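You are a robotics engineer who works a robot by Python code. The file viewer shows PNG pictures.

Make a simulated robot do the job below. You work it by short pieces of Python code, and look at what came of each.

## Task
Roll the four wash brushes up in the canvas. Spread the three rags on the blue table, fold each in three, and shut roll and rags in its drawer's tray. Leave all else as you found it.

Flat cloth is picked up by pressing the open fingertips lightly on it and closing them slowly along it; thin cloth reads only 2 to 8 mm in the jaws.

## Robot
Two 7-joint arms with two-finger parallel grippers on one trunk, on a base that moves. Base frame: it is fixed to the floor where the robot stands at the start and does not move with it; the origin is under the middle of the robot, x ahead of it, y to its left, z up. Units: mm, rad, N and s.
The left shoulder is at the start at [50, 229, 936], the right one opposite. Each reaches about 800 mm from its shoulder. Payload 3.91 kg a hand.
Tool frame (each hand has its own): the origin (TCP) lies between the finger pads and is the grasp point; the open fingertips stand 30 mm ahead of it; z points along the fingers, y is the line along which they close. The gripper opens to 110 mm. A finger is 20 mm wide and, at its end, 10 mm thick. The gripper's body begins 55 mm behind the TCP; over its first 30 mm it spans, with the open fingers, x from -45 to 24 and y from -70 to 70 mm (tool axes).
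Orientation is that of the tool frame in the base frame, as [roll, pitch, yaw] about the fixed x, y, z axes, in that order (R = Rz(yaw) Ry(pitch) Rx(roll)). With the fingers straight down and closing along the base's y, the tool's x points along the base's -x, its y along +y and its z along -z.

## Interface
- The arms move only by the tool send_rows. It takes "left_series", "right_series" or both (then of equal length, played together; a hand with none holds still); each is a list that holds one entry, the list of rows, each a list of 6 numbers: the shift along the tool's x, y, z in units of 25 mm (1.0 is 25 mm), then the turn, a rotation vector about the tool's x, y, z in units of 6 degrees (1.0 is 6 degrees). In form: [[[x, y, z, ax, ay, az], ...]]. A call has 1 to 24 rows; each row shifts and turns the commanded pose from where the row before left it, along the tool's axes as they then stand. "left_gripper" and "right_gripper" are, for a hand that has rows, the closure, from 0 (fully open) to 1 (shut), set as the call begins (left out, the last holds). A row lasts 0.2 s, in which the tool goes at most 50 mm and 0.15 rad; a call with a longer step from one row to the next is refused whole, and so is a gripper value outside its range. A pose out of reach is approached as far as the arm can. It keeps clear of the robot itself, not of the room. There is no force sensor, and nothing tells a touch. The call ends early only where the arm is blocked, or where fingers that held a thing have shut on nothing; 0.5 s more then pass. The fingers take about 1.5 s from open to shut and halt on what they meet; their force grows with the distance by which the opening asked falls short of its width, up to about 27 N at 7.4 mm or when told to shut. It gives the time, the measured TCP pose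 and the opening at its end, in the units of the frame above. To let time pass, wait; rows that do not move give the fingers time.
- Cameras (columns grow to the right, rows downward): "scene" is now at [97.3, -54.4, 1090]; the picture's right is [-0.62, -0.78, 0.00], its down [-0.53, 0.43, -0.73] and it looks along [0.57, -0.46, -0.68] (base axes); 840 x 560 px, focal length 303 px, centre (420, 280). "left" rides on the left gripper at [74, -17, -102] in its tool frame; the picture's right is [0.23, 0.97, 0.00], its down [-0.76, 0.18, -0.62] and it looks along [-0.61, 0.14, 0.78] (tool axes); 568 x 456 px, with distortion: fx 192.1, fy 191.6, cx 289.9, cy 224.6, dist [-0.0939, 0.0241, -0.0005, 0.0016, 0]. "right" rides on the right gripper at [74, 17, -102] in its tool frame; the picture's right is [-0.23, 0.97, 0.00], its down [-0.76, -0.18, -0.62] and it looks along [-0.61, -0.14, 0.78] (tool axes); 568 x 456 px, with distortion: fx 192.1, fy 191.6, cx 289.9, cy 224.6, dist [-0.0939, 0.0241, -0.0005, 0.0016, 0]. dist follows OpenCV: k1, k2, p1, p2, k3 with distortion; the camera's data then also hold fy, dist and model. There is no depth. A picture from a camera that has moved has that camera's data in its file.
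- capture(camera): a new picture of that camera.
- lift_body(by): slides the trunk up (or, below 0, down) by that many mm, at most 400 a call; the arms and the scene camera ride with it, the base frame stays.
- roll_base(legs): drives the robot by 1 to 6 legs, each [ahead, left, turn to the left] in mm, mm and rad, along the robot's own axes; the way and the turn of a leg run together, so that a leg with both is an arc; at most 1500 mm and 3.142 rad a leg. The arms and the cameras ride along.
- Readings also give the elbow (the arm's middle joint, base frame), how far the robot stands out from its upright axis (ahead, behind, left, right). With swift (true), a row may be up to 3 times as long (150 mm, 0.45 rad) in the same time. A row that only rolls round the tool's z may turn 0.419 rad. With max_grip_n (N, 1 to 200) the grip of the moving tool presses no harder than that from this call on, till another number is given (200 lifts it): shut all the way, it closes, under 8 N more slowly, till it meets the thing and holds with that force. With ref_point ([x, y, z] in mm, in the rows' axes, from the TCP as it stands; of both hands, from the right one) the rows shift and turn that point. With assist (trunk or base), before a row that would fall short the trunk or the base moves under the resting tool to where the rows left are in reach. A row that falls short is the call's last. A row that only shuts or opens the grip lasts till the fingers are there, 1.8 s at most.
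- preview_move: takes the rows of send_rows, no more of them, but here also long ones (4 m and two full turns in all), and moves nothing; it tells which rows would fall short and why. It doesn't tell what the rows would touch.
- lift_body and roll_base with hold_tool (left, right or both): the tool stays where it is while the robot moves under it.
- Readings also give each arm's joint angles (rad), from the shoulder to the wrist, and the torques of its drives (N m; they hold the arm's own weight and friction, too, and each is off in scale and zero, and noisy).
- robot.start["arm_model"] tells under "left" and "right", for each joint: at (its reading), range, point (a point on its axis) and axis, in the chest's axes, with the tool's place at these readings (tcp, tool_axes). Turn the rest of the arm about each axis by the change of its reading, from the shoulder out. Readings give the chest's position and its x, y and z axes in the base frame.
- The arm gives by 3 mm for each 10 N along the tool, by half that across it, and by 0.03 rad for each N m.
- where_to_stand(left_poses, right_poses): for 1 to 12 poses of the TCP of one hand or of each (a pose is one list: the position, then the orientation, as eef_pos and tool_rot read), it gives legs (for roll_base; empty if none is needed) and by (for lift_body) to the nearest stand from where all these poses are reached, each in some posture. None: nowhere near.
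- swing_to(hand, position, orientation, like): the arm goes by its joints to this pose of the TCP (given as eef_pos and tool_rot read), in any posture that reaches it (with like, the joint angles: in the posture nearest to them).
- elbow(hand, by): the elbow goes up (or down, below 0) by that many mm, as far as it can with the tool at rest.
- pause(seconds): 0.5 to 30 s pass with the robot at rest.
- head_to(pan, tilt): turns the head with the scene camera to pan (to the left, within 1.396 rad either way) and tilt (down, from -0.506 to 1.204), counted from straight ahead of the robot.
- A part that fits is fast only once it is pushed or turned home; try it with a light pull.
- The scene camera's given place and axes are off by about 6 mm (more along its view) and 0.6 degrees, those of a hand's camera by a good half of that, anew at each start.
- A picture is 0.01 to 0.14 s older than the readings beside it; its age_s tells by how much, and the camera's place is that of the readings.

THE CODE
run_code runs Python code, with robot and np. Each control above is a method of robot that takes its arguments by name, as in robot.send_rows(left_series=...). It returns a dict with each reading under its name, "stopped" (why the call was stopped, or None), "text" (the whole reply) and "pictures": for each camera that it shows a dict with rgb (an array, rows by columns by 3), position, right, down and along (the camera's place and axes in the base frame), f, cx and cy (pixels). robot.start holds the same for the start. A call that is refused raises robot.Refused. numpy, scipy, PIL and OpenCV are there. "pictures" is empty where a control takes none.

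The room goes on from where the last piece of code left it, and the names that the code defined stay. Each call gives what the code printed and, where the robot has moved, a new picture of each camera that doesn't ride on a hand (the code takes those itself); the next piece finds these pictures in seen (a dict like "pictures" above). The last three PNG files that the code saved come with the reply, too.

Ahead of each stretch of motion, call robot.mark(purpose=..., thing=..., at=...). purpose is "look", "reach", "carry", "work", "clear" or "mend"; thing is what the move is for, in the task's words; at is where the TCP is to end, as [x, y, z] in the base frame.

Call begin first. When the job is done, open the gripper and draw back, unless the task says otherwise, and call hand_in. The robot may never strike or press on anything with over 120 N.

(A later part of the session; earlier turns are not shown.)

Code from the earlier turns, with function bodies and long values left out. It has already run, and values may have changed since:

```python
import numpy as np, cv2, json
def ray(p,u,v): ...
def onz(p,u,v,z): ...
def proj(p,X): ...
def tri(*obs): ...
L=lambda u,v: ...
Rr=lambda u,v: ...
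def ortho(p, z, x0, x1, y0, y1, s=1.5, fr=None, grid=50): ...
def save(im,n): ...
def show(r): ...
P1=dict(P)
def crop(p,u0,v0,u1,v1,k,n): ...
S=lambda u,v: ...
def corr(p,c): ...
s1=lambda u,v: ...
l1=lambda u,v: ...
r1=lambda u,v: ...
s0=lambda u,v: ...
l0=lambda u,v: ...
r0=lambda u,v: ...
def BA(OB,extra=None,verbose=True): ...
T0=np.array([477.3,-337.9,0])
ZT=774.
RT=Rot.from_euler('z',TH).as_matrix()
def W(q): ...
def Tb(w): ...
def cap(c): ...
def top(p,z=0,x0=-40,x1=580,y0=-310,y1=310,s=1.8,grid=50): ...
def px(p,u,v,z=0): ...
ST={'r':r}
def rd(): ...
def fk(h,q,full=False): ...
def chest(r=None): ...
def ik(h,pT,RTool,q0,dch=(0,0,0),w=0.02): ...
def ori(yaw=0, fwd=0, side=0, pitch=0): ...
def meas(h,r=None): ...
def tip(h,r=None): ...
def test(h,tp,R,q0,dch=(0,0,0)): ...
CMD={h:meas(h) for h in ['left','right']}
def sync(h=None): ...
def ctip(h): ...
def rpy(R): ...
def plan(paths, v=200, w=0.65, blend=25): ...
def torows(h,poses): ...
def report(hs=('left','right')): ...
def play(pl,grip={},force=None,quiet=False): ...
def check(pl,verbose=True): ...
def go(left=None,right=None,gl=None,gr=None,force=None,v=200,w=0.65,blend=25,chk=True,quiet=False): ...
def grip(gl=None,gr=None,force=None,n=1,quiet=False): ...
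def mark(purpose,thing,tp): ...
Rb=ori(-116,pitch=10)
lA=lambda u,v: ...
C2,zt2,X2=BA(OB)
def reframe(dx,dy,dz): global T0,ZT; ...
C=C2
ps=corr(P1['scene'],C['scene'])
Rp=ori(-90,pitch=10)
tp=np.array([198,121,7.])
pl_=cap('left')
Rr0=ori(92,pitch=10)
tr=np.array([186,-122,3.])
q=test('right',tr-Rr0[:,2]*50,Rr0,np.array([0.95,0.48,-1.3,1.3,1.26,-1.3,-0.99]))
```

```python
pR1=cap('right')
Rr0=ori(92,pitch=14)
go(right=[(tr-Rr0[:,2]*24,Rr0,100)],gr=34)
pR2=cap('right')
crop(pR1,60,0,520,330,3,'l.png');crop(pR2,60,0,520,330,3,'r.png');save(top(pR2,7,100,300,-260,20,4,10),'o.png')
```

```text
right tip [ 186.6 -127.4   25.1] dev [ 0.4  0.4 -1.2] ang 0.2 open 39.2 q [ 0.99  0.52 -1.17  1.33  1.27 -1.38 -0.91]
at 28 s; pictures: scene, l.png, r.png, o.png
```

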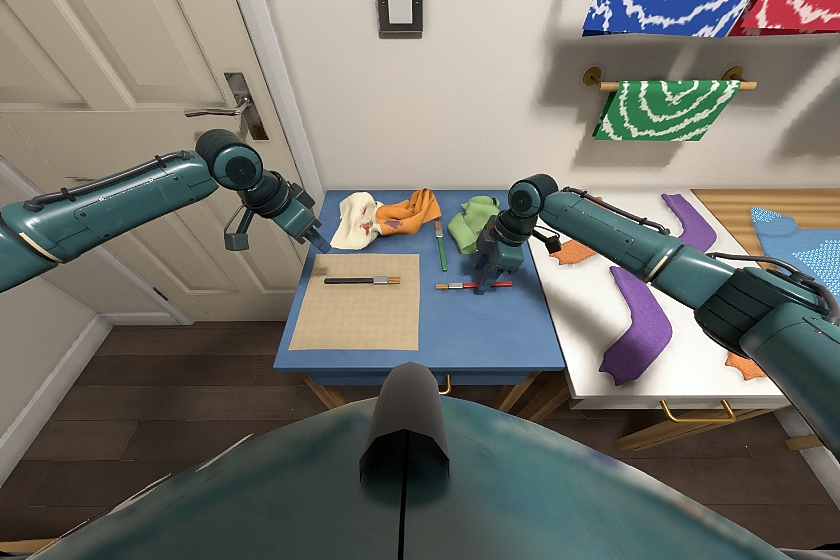

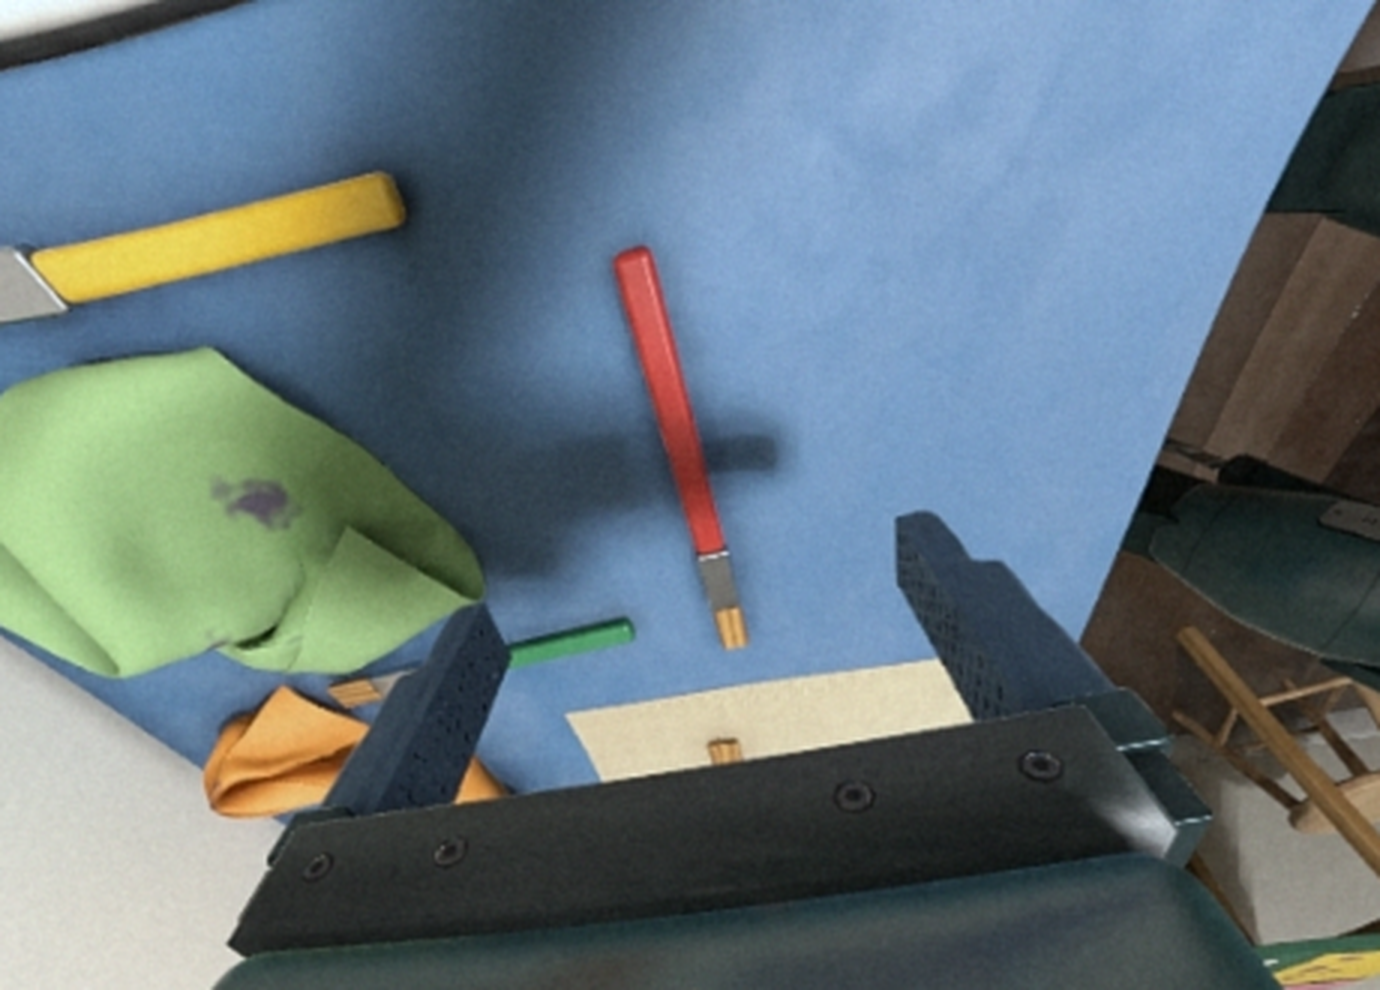

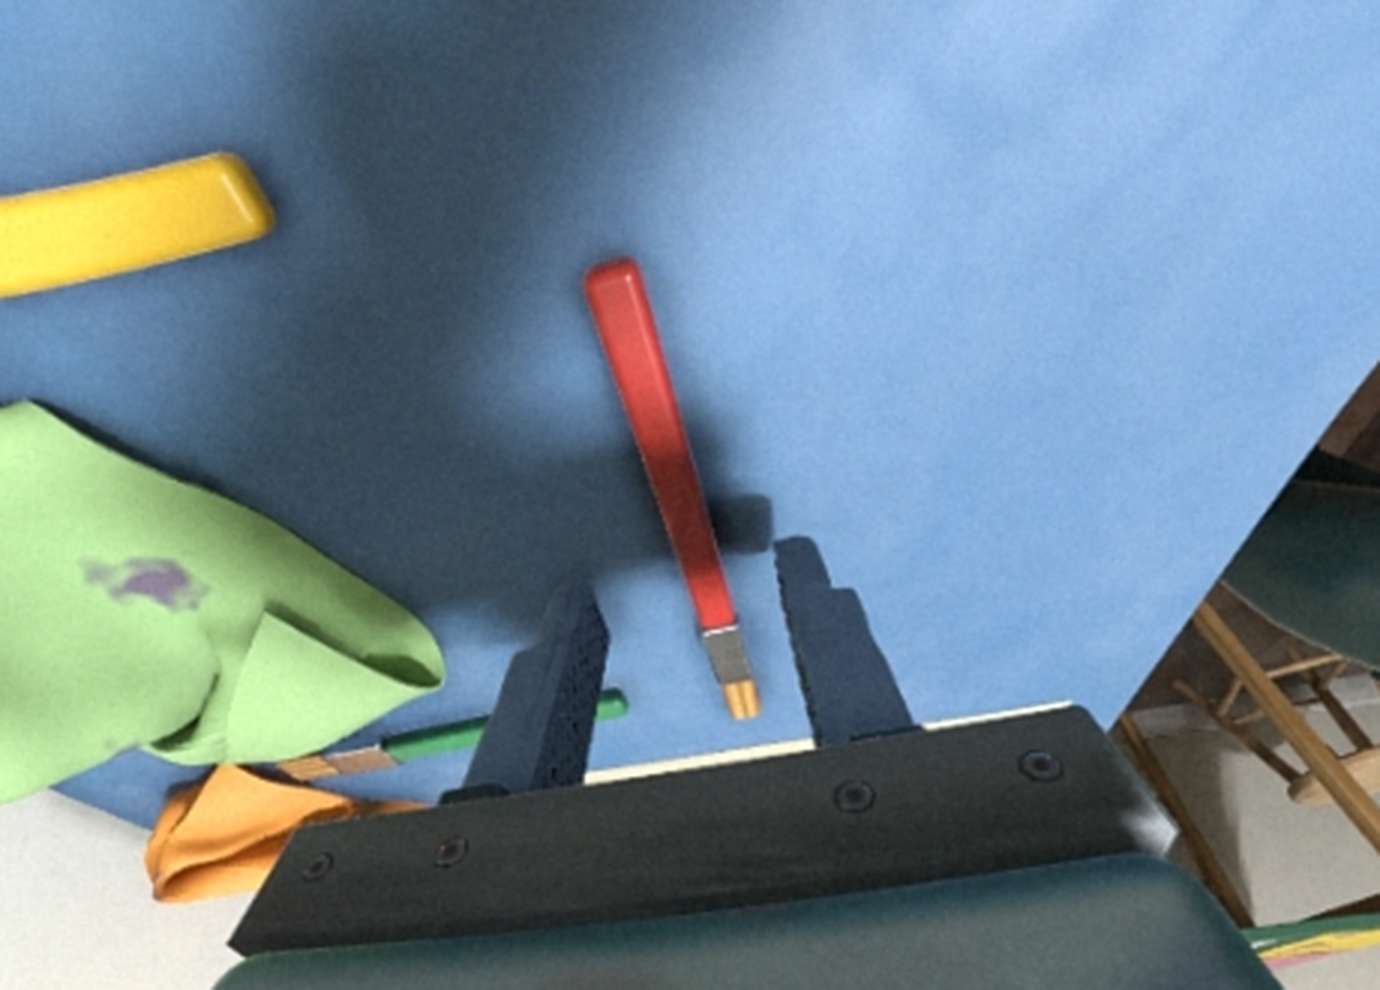

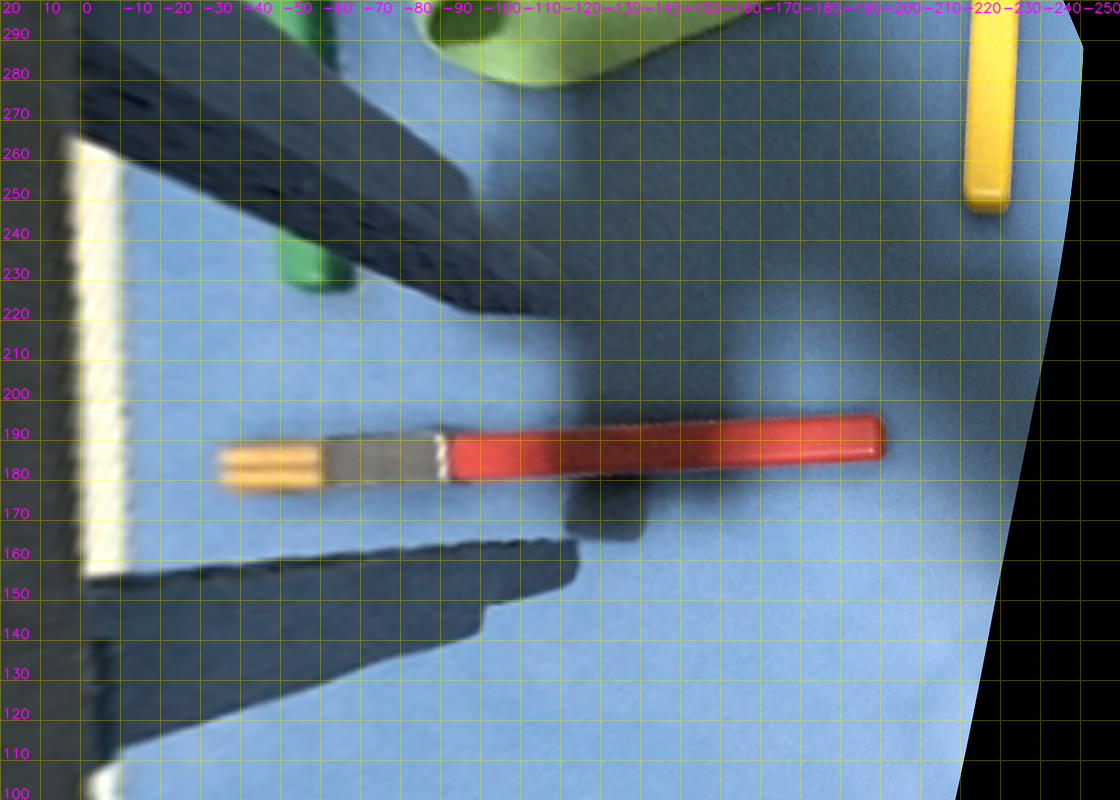

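```python
def cr(p,u0,v0,k): return lambda u,v:(p,u0+(u+.5)/k-.5,v0+(v+.5)/k-.5)
def T3(*o):
    X,e=tri(*o);return Tb(X).round(1),e
a=cr(pR1,60,0,3);b=cr(pR2,60,0,3)
for n,A_,B_ in [('red end',(631,250),(610,262)),('ferrule',(713,554),(720,630)),('tip',(735,646),(746,716)),('yel end',(386,200),(240,194)),('green corner1',(349,526),(268,612)),('green c2',(212,347),(28,400)),('orange c',(283,685),(226,764))]:
    print(n,*T3(a(*A_),b(*B_)))
tr=np.array([187.5,-117.,0.5])
go(right=[(tr+[0,-2,7],Rr0,70),(tr,Rr0,20)])
print(ST['r']['right_joint torques'])
p=cap('right');crop(p,180,100,400,300,4,'r.png')
```

```text
red end [ 190.3 -201.8    8.5] [0.5, 0.5]
ferrule [185.3 -94.3  10.3] [0.0, 0.0]
tip [183.4 -37.    7.4] [0.4, 0.4]
yel end [ 255.5 -227.    -0.7] [0.4, 0.4]
green corner1 [ 320.4 -138.5    9.8] [0.7, 0.7]
green c2 [ 328.9 -206.7    4. ] [0.1, 0.1]
orange c [414.3 -61.3   8.2] [1.1, 1.1]
  right tip [ 188.3 -117.4    3.3] dev [ 0.8 -0.4  2.8] ang 0.1 open 33.7 q [ 0.98  0.48 -1.21  1.27  1.26 -1.32 -0.92]
[13.0, -0.86, 3.69, 2.14, 0.11, 0.55, 0.02]
at 29 s; pictures: scene, r.png
```

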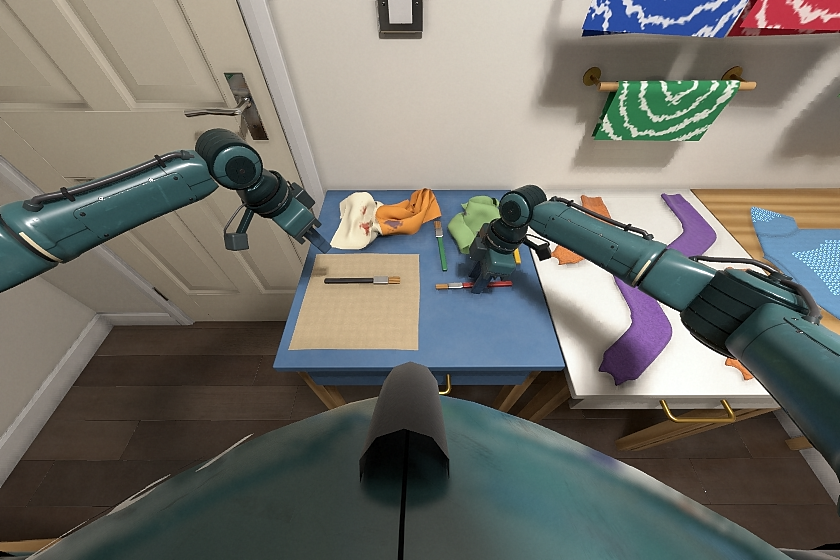

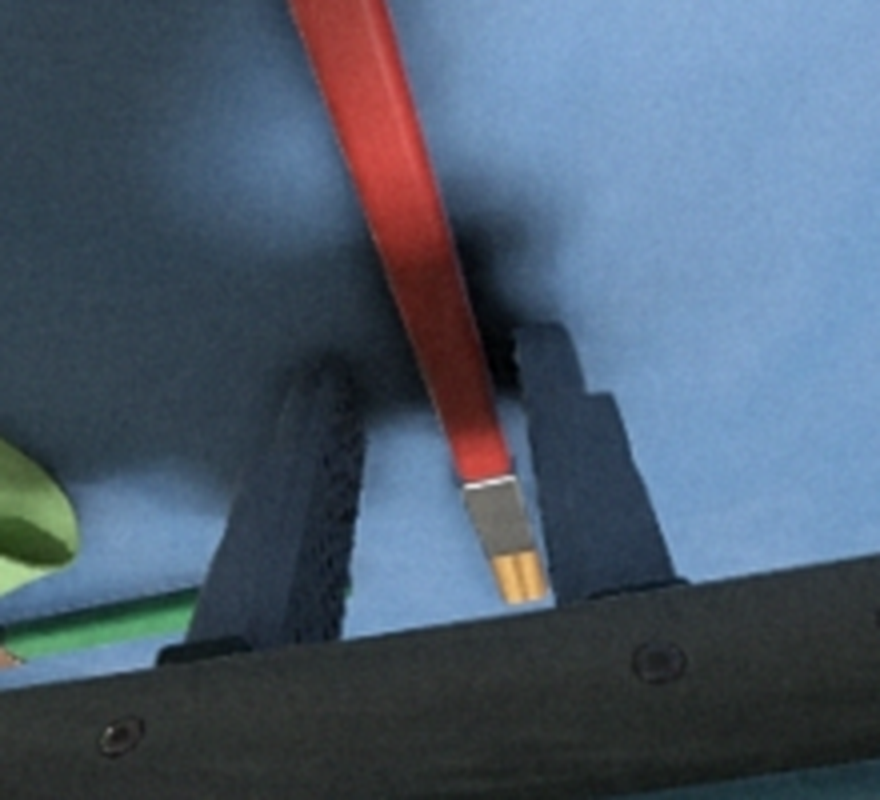

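```python
go(right=[(ctip('right')+[0,0,4],Rr0,20)],gr=0,force=15)
grip(gr=0)
Rq=ori(90,pitch=14)
tp=np.array([175,123,7.])
mark('carry','red wash brush',tp)
go(right=[(ctip('right')+[0,12,45],Rr0,150),(tp+[-2,-12,45],Rq),(tp+[-2,0,14],Rq,100)])
p=cap('right');crop(p,60,0,520,330,3,'r.png');save(top(p,9,100,300,-20,260,4,10),'o.png')
```

```text
right tip [ 188.  -116.8    4. ] dev [ 0.5  0.2 -0.5] ang 0.1 open 11.8 q [ 0.98  0.48 -1.21  1.28  1.26 -1.33 -0.92]
  right tip [ 188.  -116.7    4. ] dev [ 0.5  0.3 -0.5] ang 0.1 open 11.5 q [ 0.98  0.48 -1.21  1.28  1.26 -1.33 -0.92]
  right tip [174.  123.4  21.1] dev [1.  0.4 0.1] ang 0.4 open 11.1 q [ 1.08 -0.14 -1.28  0.85  1.13 -1.3  -0.66]
at 33 s; pictures: scene, r.png, o.png
```

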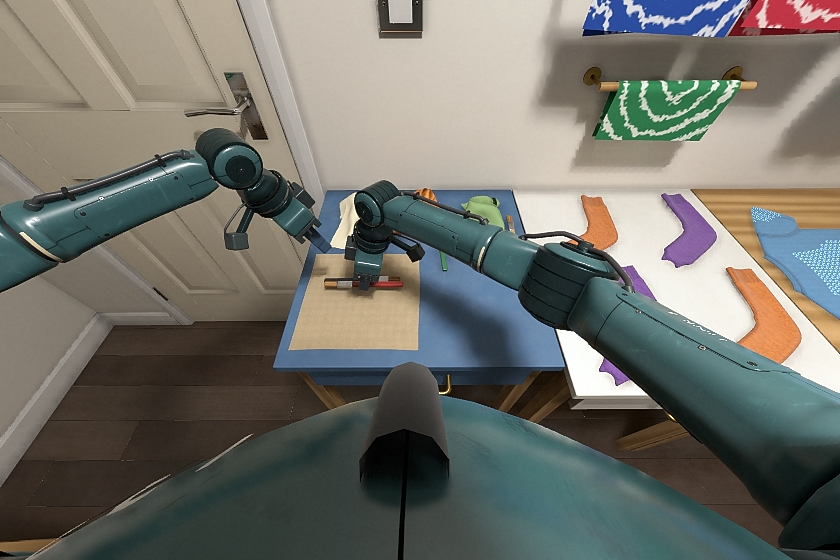

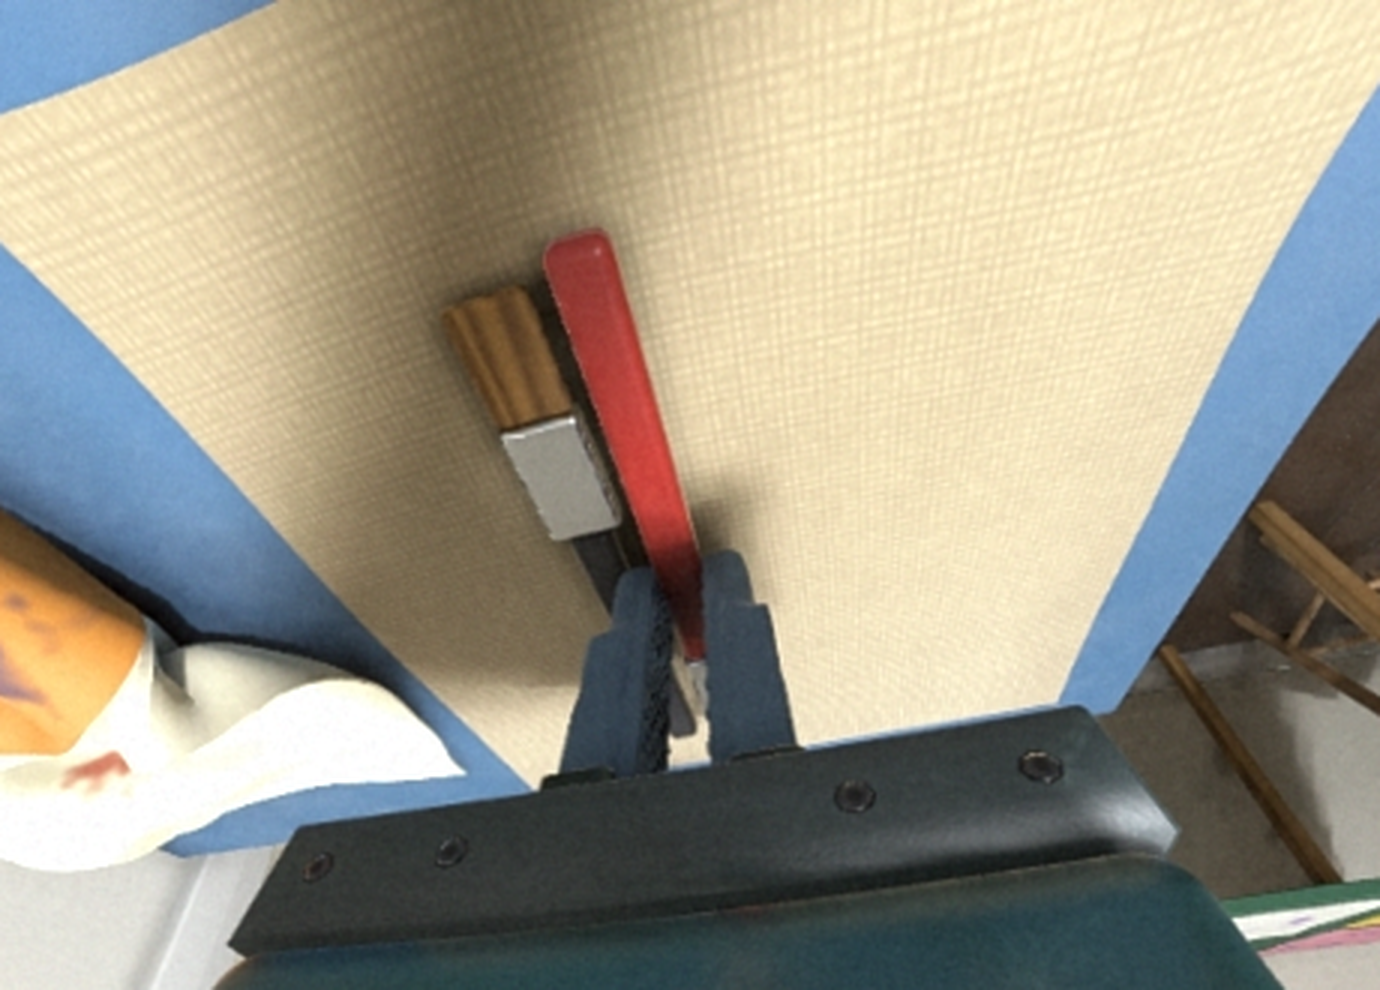

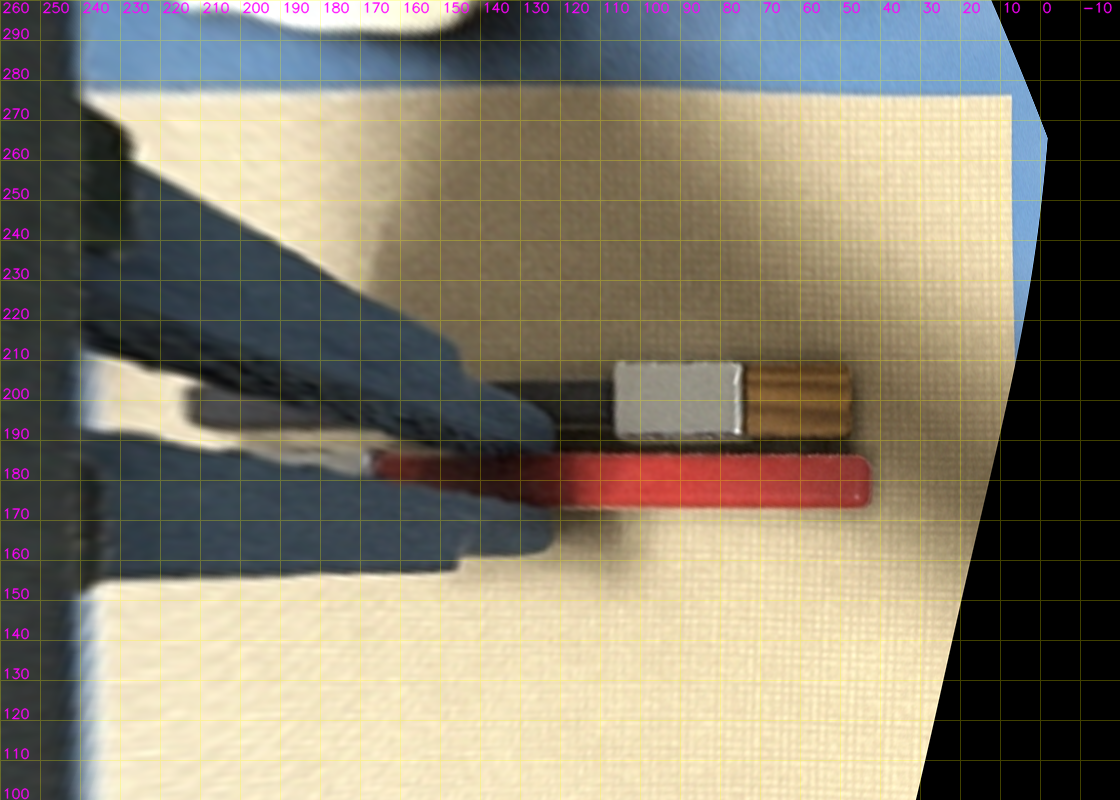

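```python
go(right=[([173,125,5],Rq,35)])
print(ST['r']['right_joint torques'])
mark('clear','red wash brush',[173,120,40])
grip(gr=18)
Ry=ori(-1,pitch=22); ty=np.array([334,-230,4.])
Rg=ori(4,pitch=30); tg=np.array([312,-52,4.])
test('left',tg,Rg,np.array(ST['r']['left_joint angles']));test('right',ty,Ry,np.array(ST['r']['right_joint angles']))
test('left',tg+[-25,0,0],Rg,np.array(ST['r']['left_joint angles']))
mark('reach','yellow wash brush',ty)
go(right=[([173,119,35],Rq,100),([200,-20,100],ori(55,pitch=18)),([290,-228,85],Ry),(ty+[-10,0,28],Ry,120)],gr=22)
p=cap('right');crop(p,60,0,520,330,3,'r.png');save(top(p,9,200,450,-300,-130,4,10),'o.png')
ps=cap('scene');save(top(ps,9,100,450,-300,280,2.5,20),'s.png')
```

```text
right tip [174.2 125.1   5.4] dev [1.2 0.1 0.4] ang 0.4 open 11.1 q [ 1.06 -0.17 -1.29  0.79  1.13 -1.26 -0.69]
[15.92, -3.68, 3.36, 3.6, 0.06, 0.13, 0.07]
  right tip [174.1 125.2   5.7] dev [1.1 0.2 0.7] ang 0.5 open 18.1 q [ 1.06 -0.16 -1.29  0.8   1.12 -1.26 -0.67]
left [312. -52.   4.] q [ 1.16 -0.31 -1.57  0.4   0.83 -0.94  1.03] err 0.0 0.0 elbow [-20. 119. 291.]
right [ 334. -230.    4.] q [ 1.01  0.37 -1.03  0.85  0.82 -1.1   0.45] err 0.0 0.0 elbow [ -30. -323.  256.]
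left [287. -52.   4.] q [ 1.12 -0.17 -1.51  0.71  0.67 -1.07  1.17] err 0.0 0.0 elbow [-14. 158. 275.]
  right tip [ 323.7 -229.5   31.5] dev [-0.3  0.5 -0.5] ang 0.5 open 22.2 q [ 1.    0.44 -1.    1.01  0.81 -1.18  0.5 ]
at 38 s; pictures: scene, r.png, o.png, s.png
```

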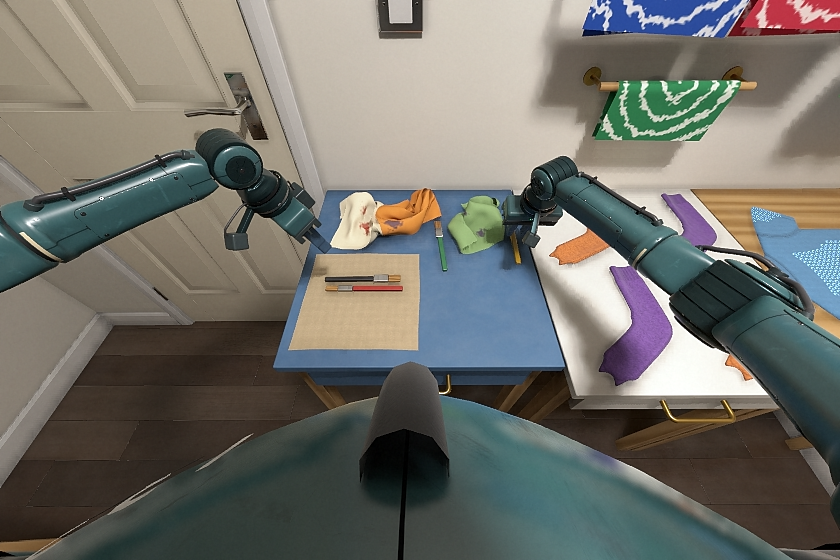

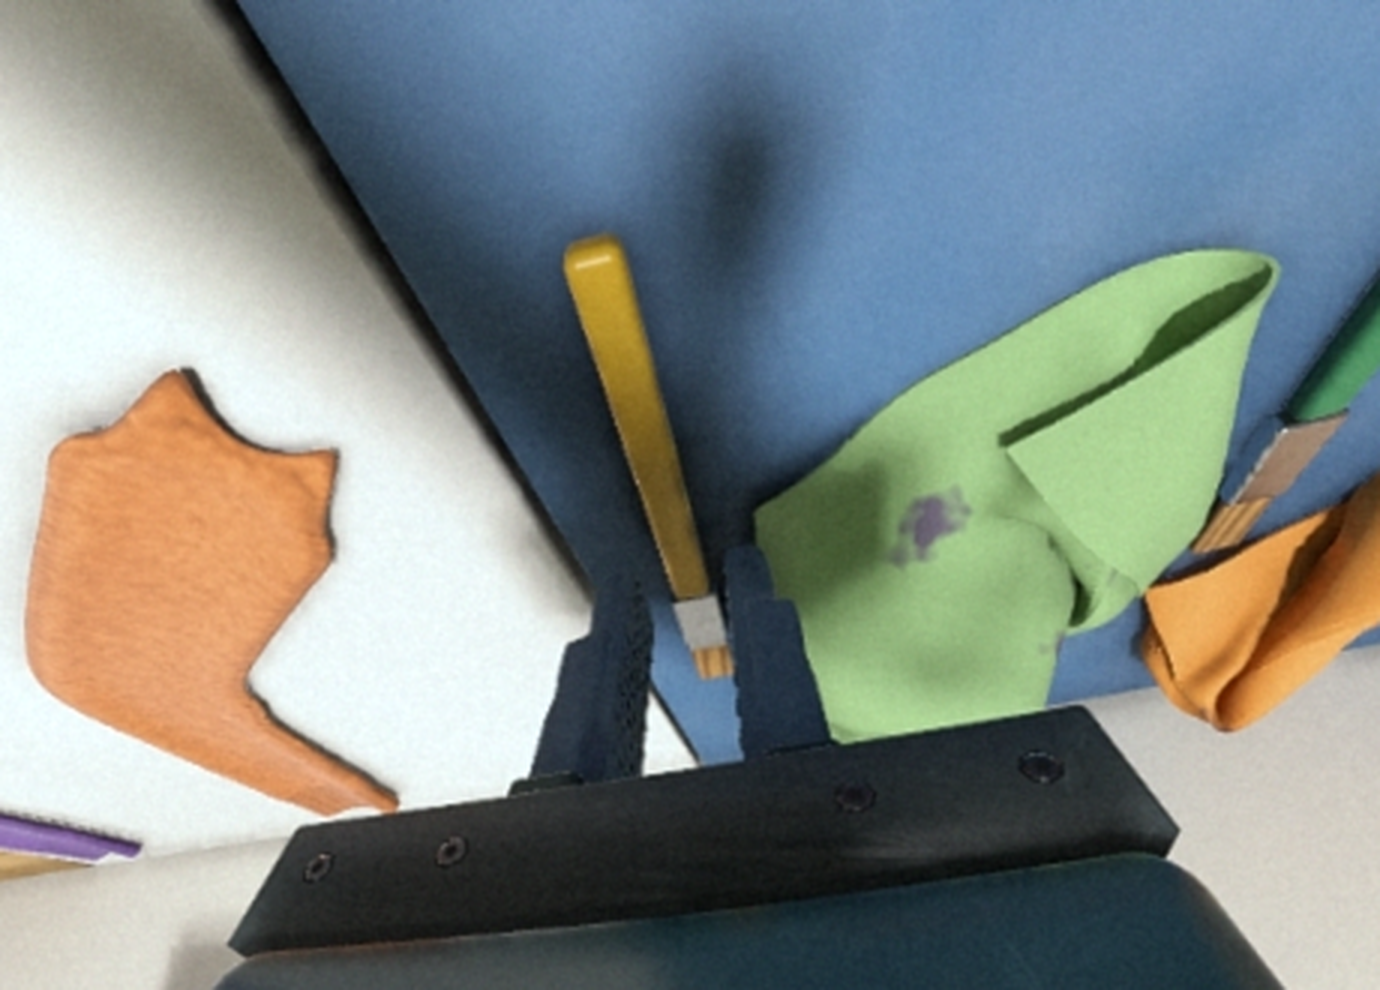

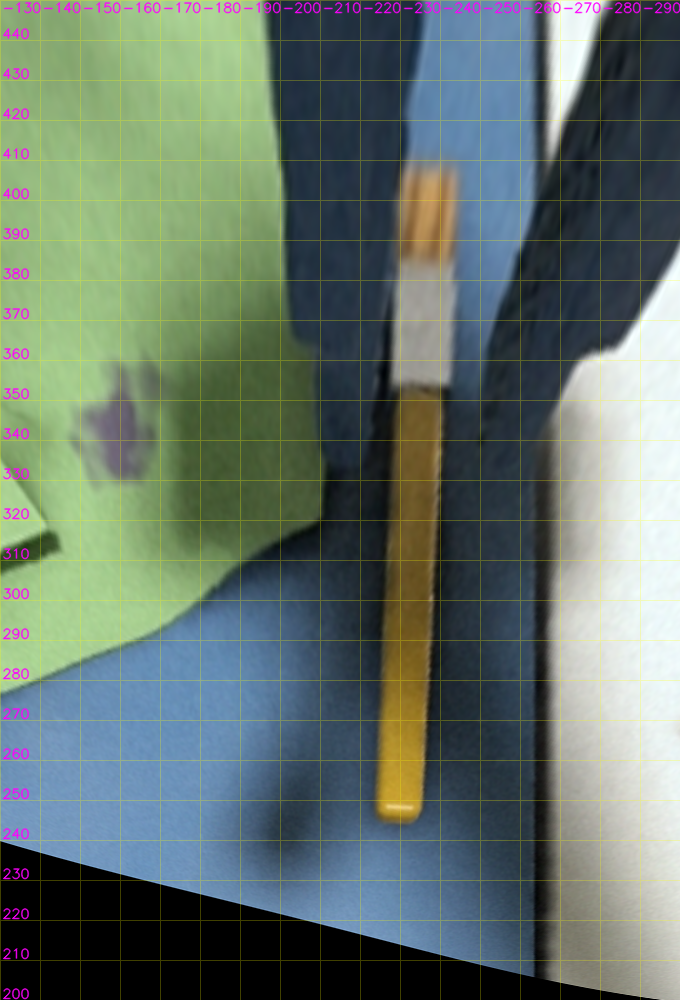

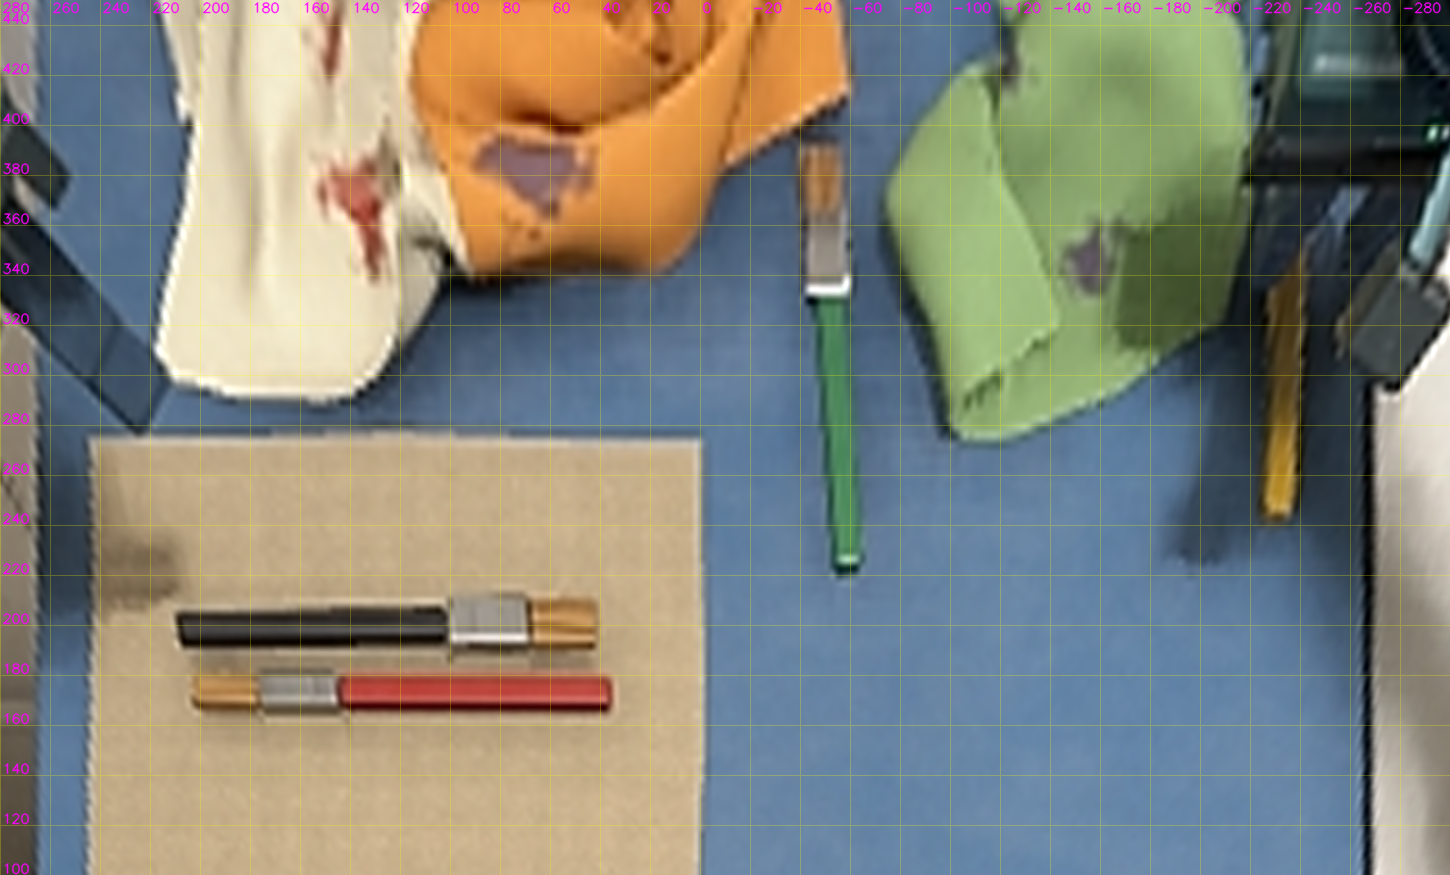

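```python
C['right']=C['right']+np.r_[2.5,0,0,0,0,0]
Ry=ori(-2.5,pitch=22); ty=np.array([328,-231,5.5])
mark('reach','yellow wash brush',ty)
go(right=[(ty+[-2,0,8],Ry,80),(ty,Ry,25)])
print(ST['r']['right_joint torques'])
grip(gr=0,force=15)
Rg=ori(3.5,pitch=31); tg=np.array([309,-52,6.])
Ry2=ori(90,pitch=22)
mark('reach','green wash brush',tg)
go(left=[([230,60,110],ori(-15,pitch=28)),([275,-45,75],Rg),(tg+[-12,0,24],Rg,120)],right=[(ty+[-15,0,45],Ry,100),([260,-235,70],ori(25,pitch=22)),([200,-225,70],ori(60,pitch=22))],gl=28)
p=cap('left');crop(p,60,0,520,330,3,'l.png');save(top(p,9,200,450,-130,40,4,10),'o.png')
```

```text
right tip [ 328.  -230.     4.8] dev [-0.   1.  -0.7] ang 0.5 open 22.2 q [ 0.98  0.39 -1.01  0.91  0.79 -1.12  0.49]
[16.69, 1.23, 3.97, 3.83, -0.19, 0.41, 0.07]
  right tip [ 328.  -230.8    4.7] dev [-0.   0.2 -0.8] ang 0.5 open 11.1 q [ 0.98  0.39 -1.01  0.91  0.79 -1.12  0.49]
  left tip [297.4 -53.5  30.6] dev [ 0.4 -1.5  0.6] ang 0.2 open 28.1 q [ 1.14 -0.17 -1.44  0.73  0.64 -1.11  1.13]
  right tip [ 199.8 -224.6   69. ] dev [-0.2  0.4 -1. ] ang 0.2 open 11.1 q [ 0.9   0.83 -1.01  1.53  1.32 -1.25 -0.5 ]
at 43 s; pictures: scene, l.png, o.png
```

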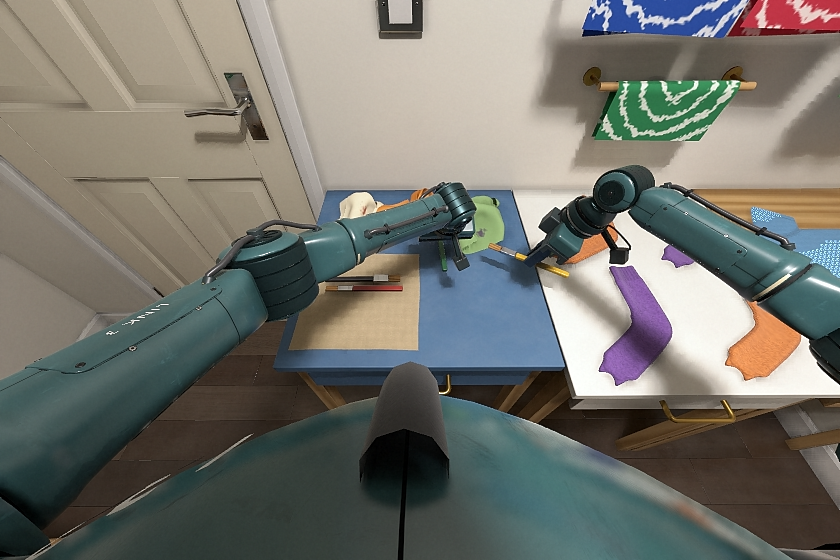

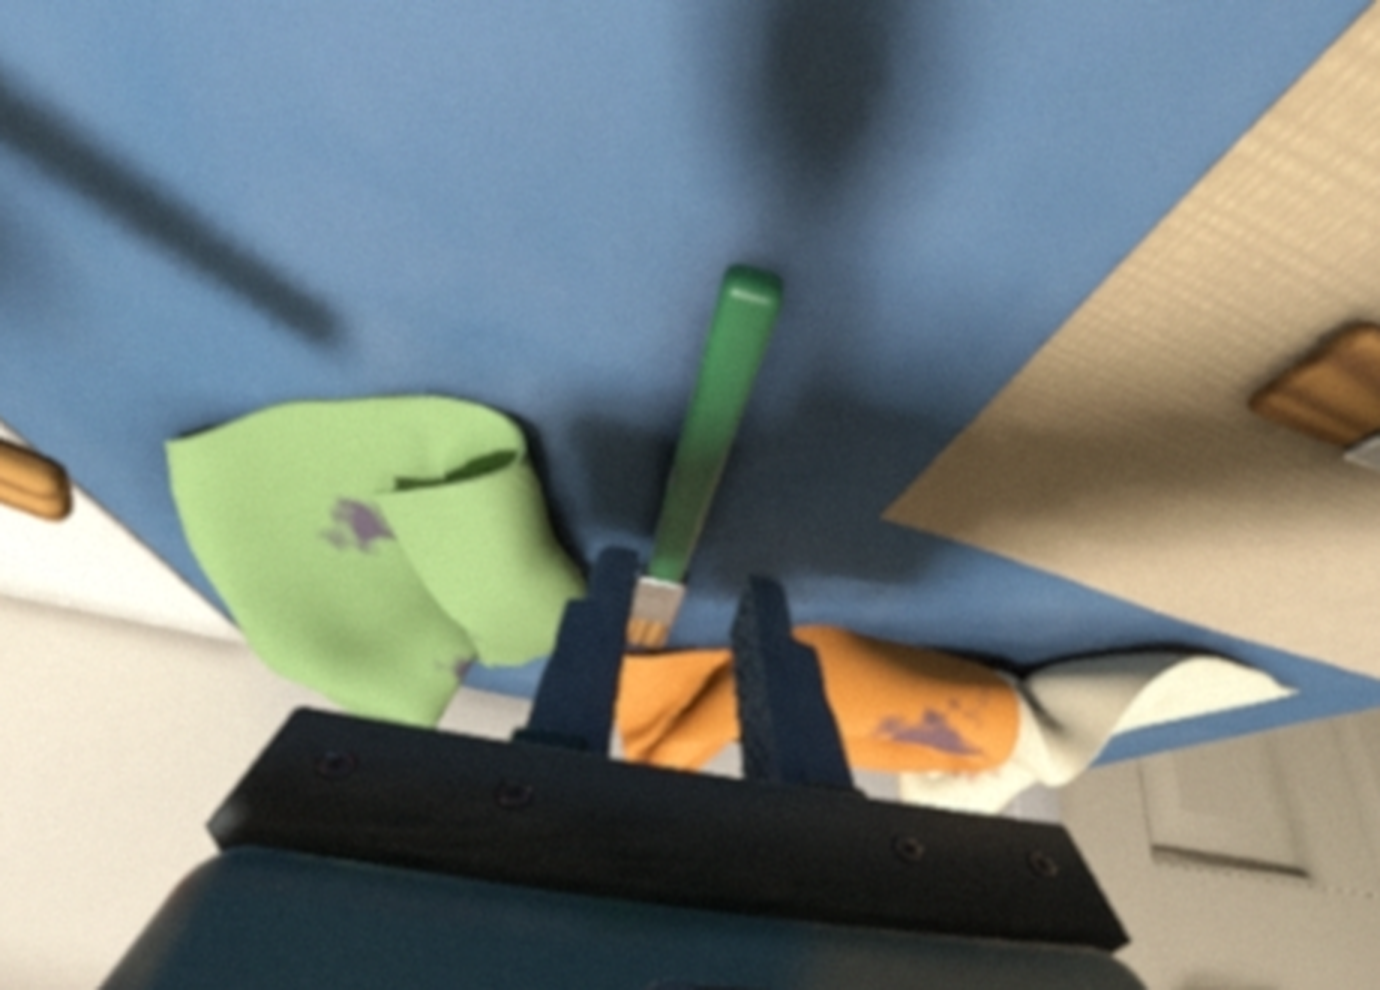

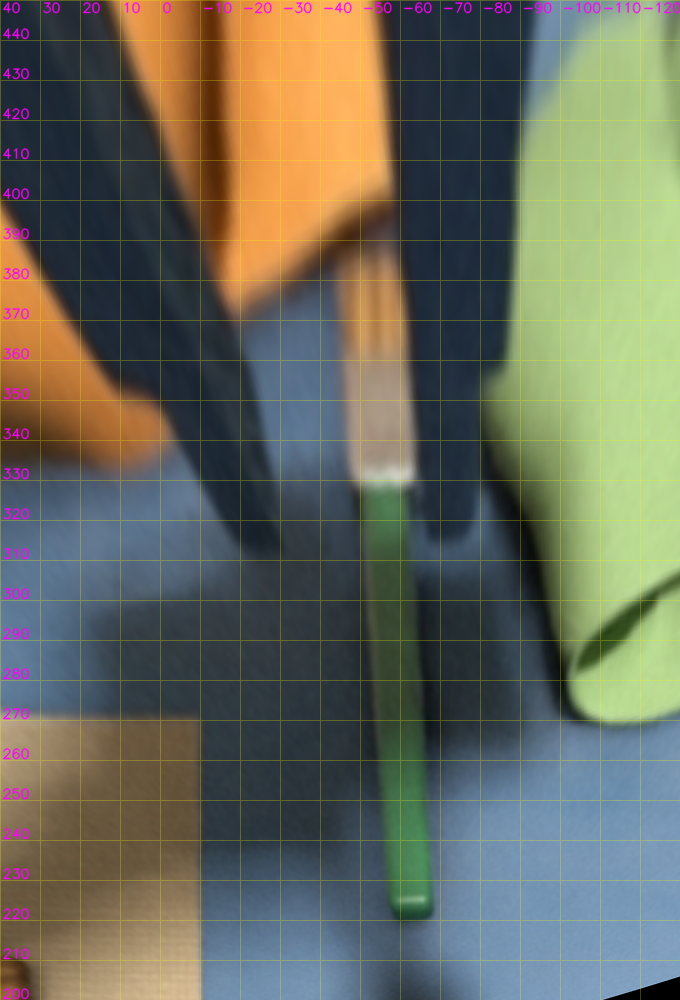

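```python
tg=np.array([307,-56.5,5.5])
mark('reach','green wash brush',tg)
go(left=[(tg+[-2,0,8],Rg,80),(tg,Rg,25)])
print(ST['r']['left_joint torques'])
grip(gl=0,force=15)
Rg2=ori(-90,pitch=31)
mark('carry','green wash brush',[174,121,16])
go(left=[(tg+[-20,0,45],Rg,100),([210,50,80],ori(-50,pitch=31)),([174,121,55],Rg2),([174,122,28],Rg2,100)])
p=cap('left');crop(p,60,0,520,330,3,'l.png');save(top(p,9,100,300,-20,260,4,10),'o.png')
```

```text
left tip [306.7 -58.7   5.4] dev [-0.3 -2.2 -0.1] ang 0.3 open 28.1 q [ 1.12 -0.29 -1.43  0.47  0.65 -0.99  1.04]
[14.39, -3.23, 2.79, 3.59, -0.46, 0.2, 0.09]
  left tip [306.9 -58.3   5.3] dev [-0.1 -1.8 -0.2] ang 0.3 open 11.1 q [ 1.12 -0.29 -1.43  0.47  0.65 -0.99  1.04]
  left tip [174.9 121.1  27.4] dev [ 0.9 -0.9 -0.6] ang 0.3 open 11.1 q [ 1.08  0.67 -1.41  1.36  1.7  -1.03 -1.05]
at 50 s; pictures: scene, l.png, o.png
```

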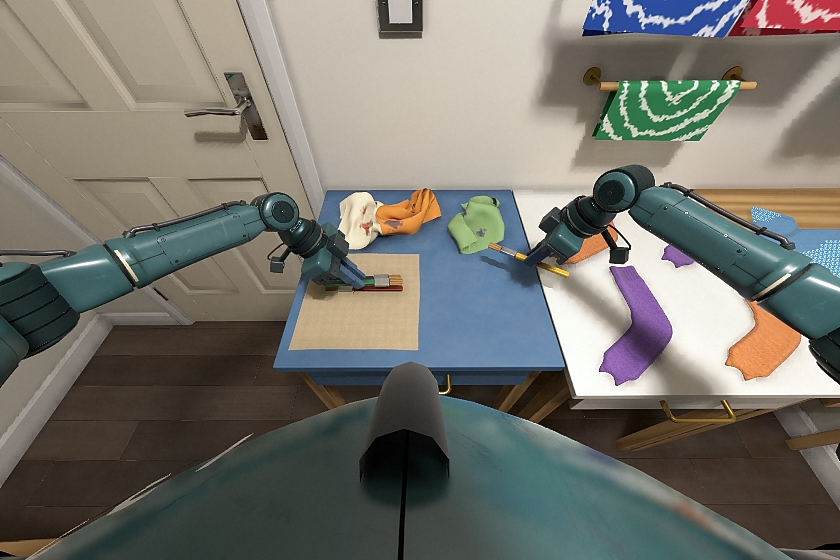

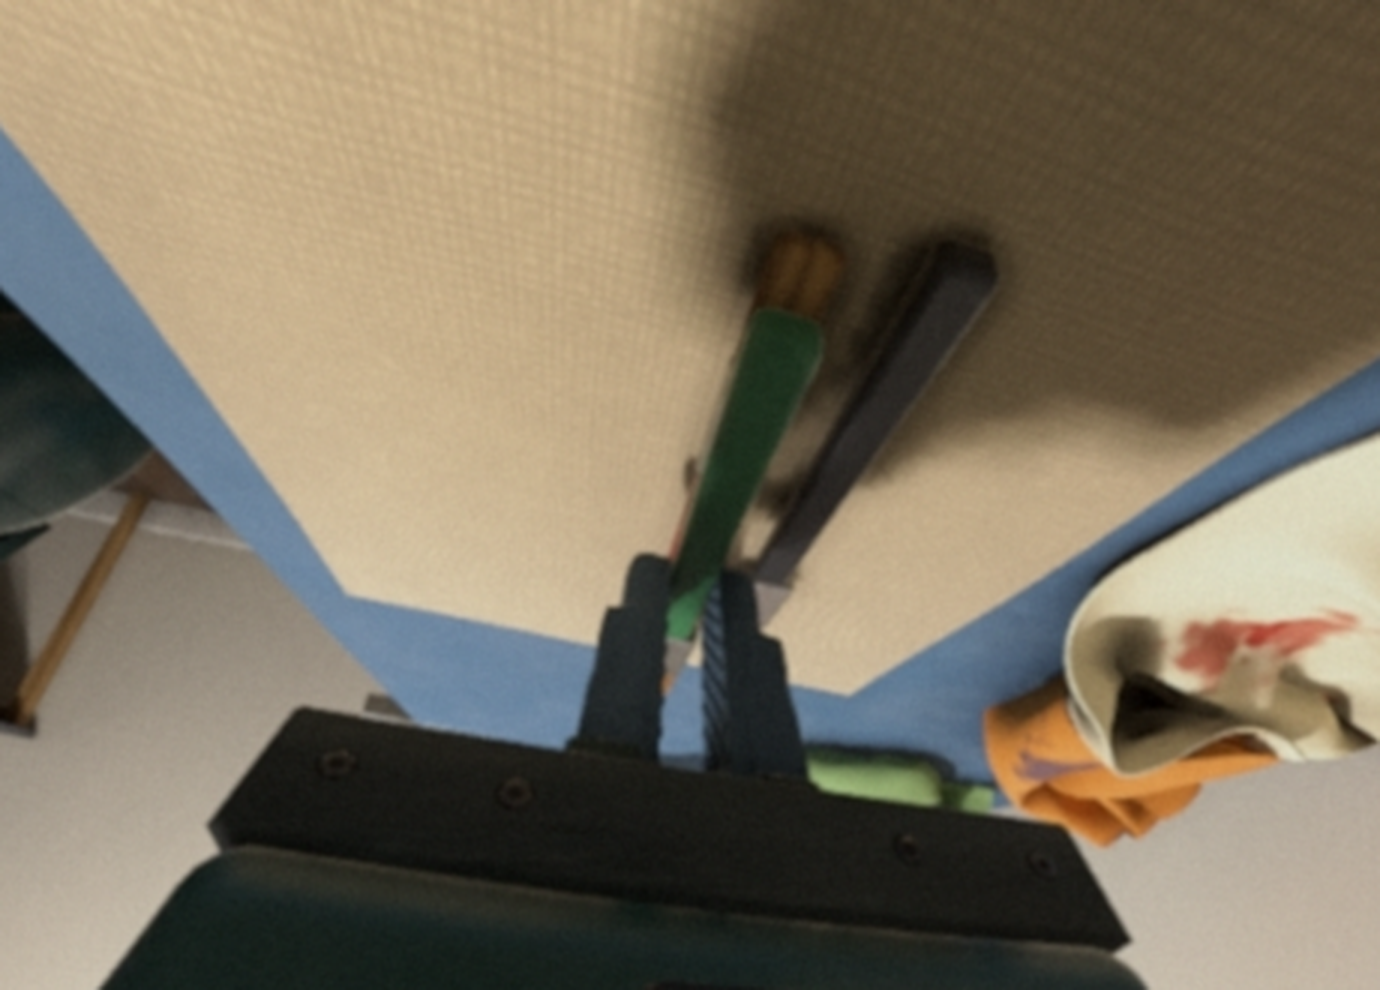

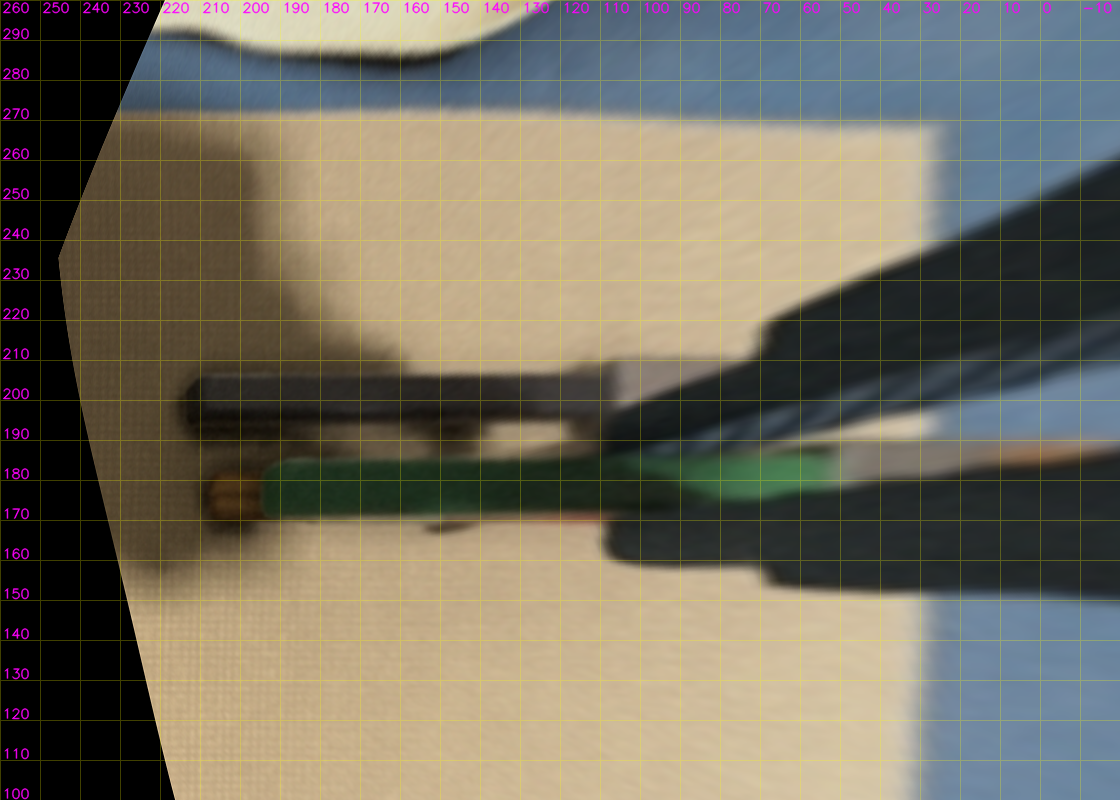

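```python
go(left=[([175.5,123,14.5],Rg2,25)])
print(ST['r']['left_joint torques'])
mark('clear','green wash brush',[175,130,45])
grip(gl=19)
go(left=[([175.5,132,45],Rg2,80),([215,235,110],ori(-90,pitch=12))])
mark('carry','yellow wash brush',[197,122,16])
go(right=[([197,60,65],Ry2),([197,121,50],Ry2),([197,123,28],Ry2,100)])
p=cap('right');crop(p,60,0,520,330,3,'r.png');save(top(p,9,100,300,-20,260,4,10),'o.png')
p=cap('left');crop(p,60,0,520,330,3,'l.png')
```

```text
left tip [176.2 121.6  14.4] dev [ 0.7 -1.4 -0.1] ang 0.3 open 11.1 q [ 1.06  0.65 -1.41  1.33  1.7  -1.02 -1.08]
[12.14, 2.2, 6.25, 3.5, 0.25, 0.39, 0.09]
  left tip [176.  121.6  14.4] dev [ 0.5 -1.4 -0.1] ang 0.4 open 19.2 q [ 1.06  0.65 -1.41  1.32  1.7  -1.03 -1.09]
  left tip [216.4 234.  110. ] dev [ 1.4 -1.   0. ] ang 0.2 open 19.2 q [ 1.34  0.73 -1.46  1.3   1.6  -1.38 -1.03]
  right tip [197.2 123.3  28.1] dev [0.2 0.3 0.1] ang 0.2 open 11.1 q [ 1.07 -0.12 -1.2   0.8   1.2  -1.22 -0.78]
at 55 s; pictures: scene, r.png, o.png, l.png
```

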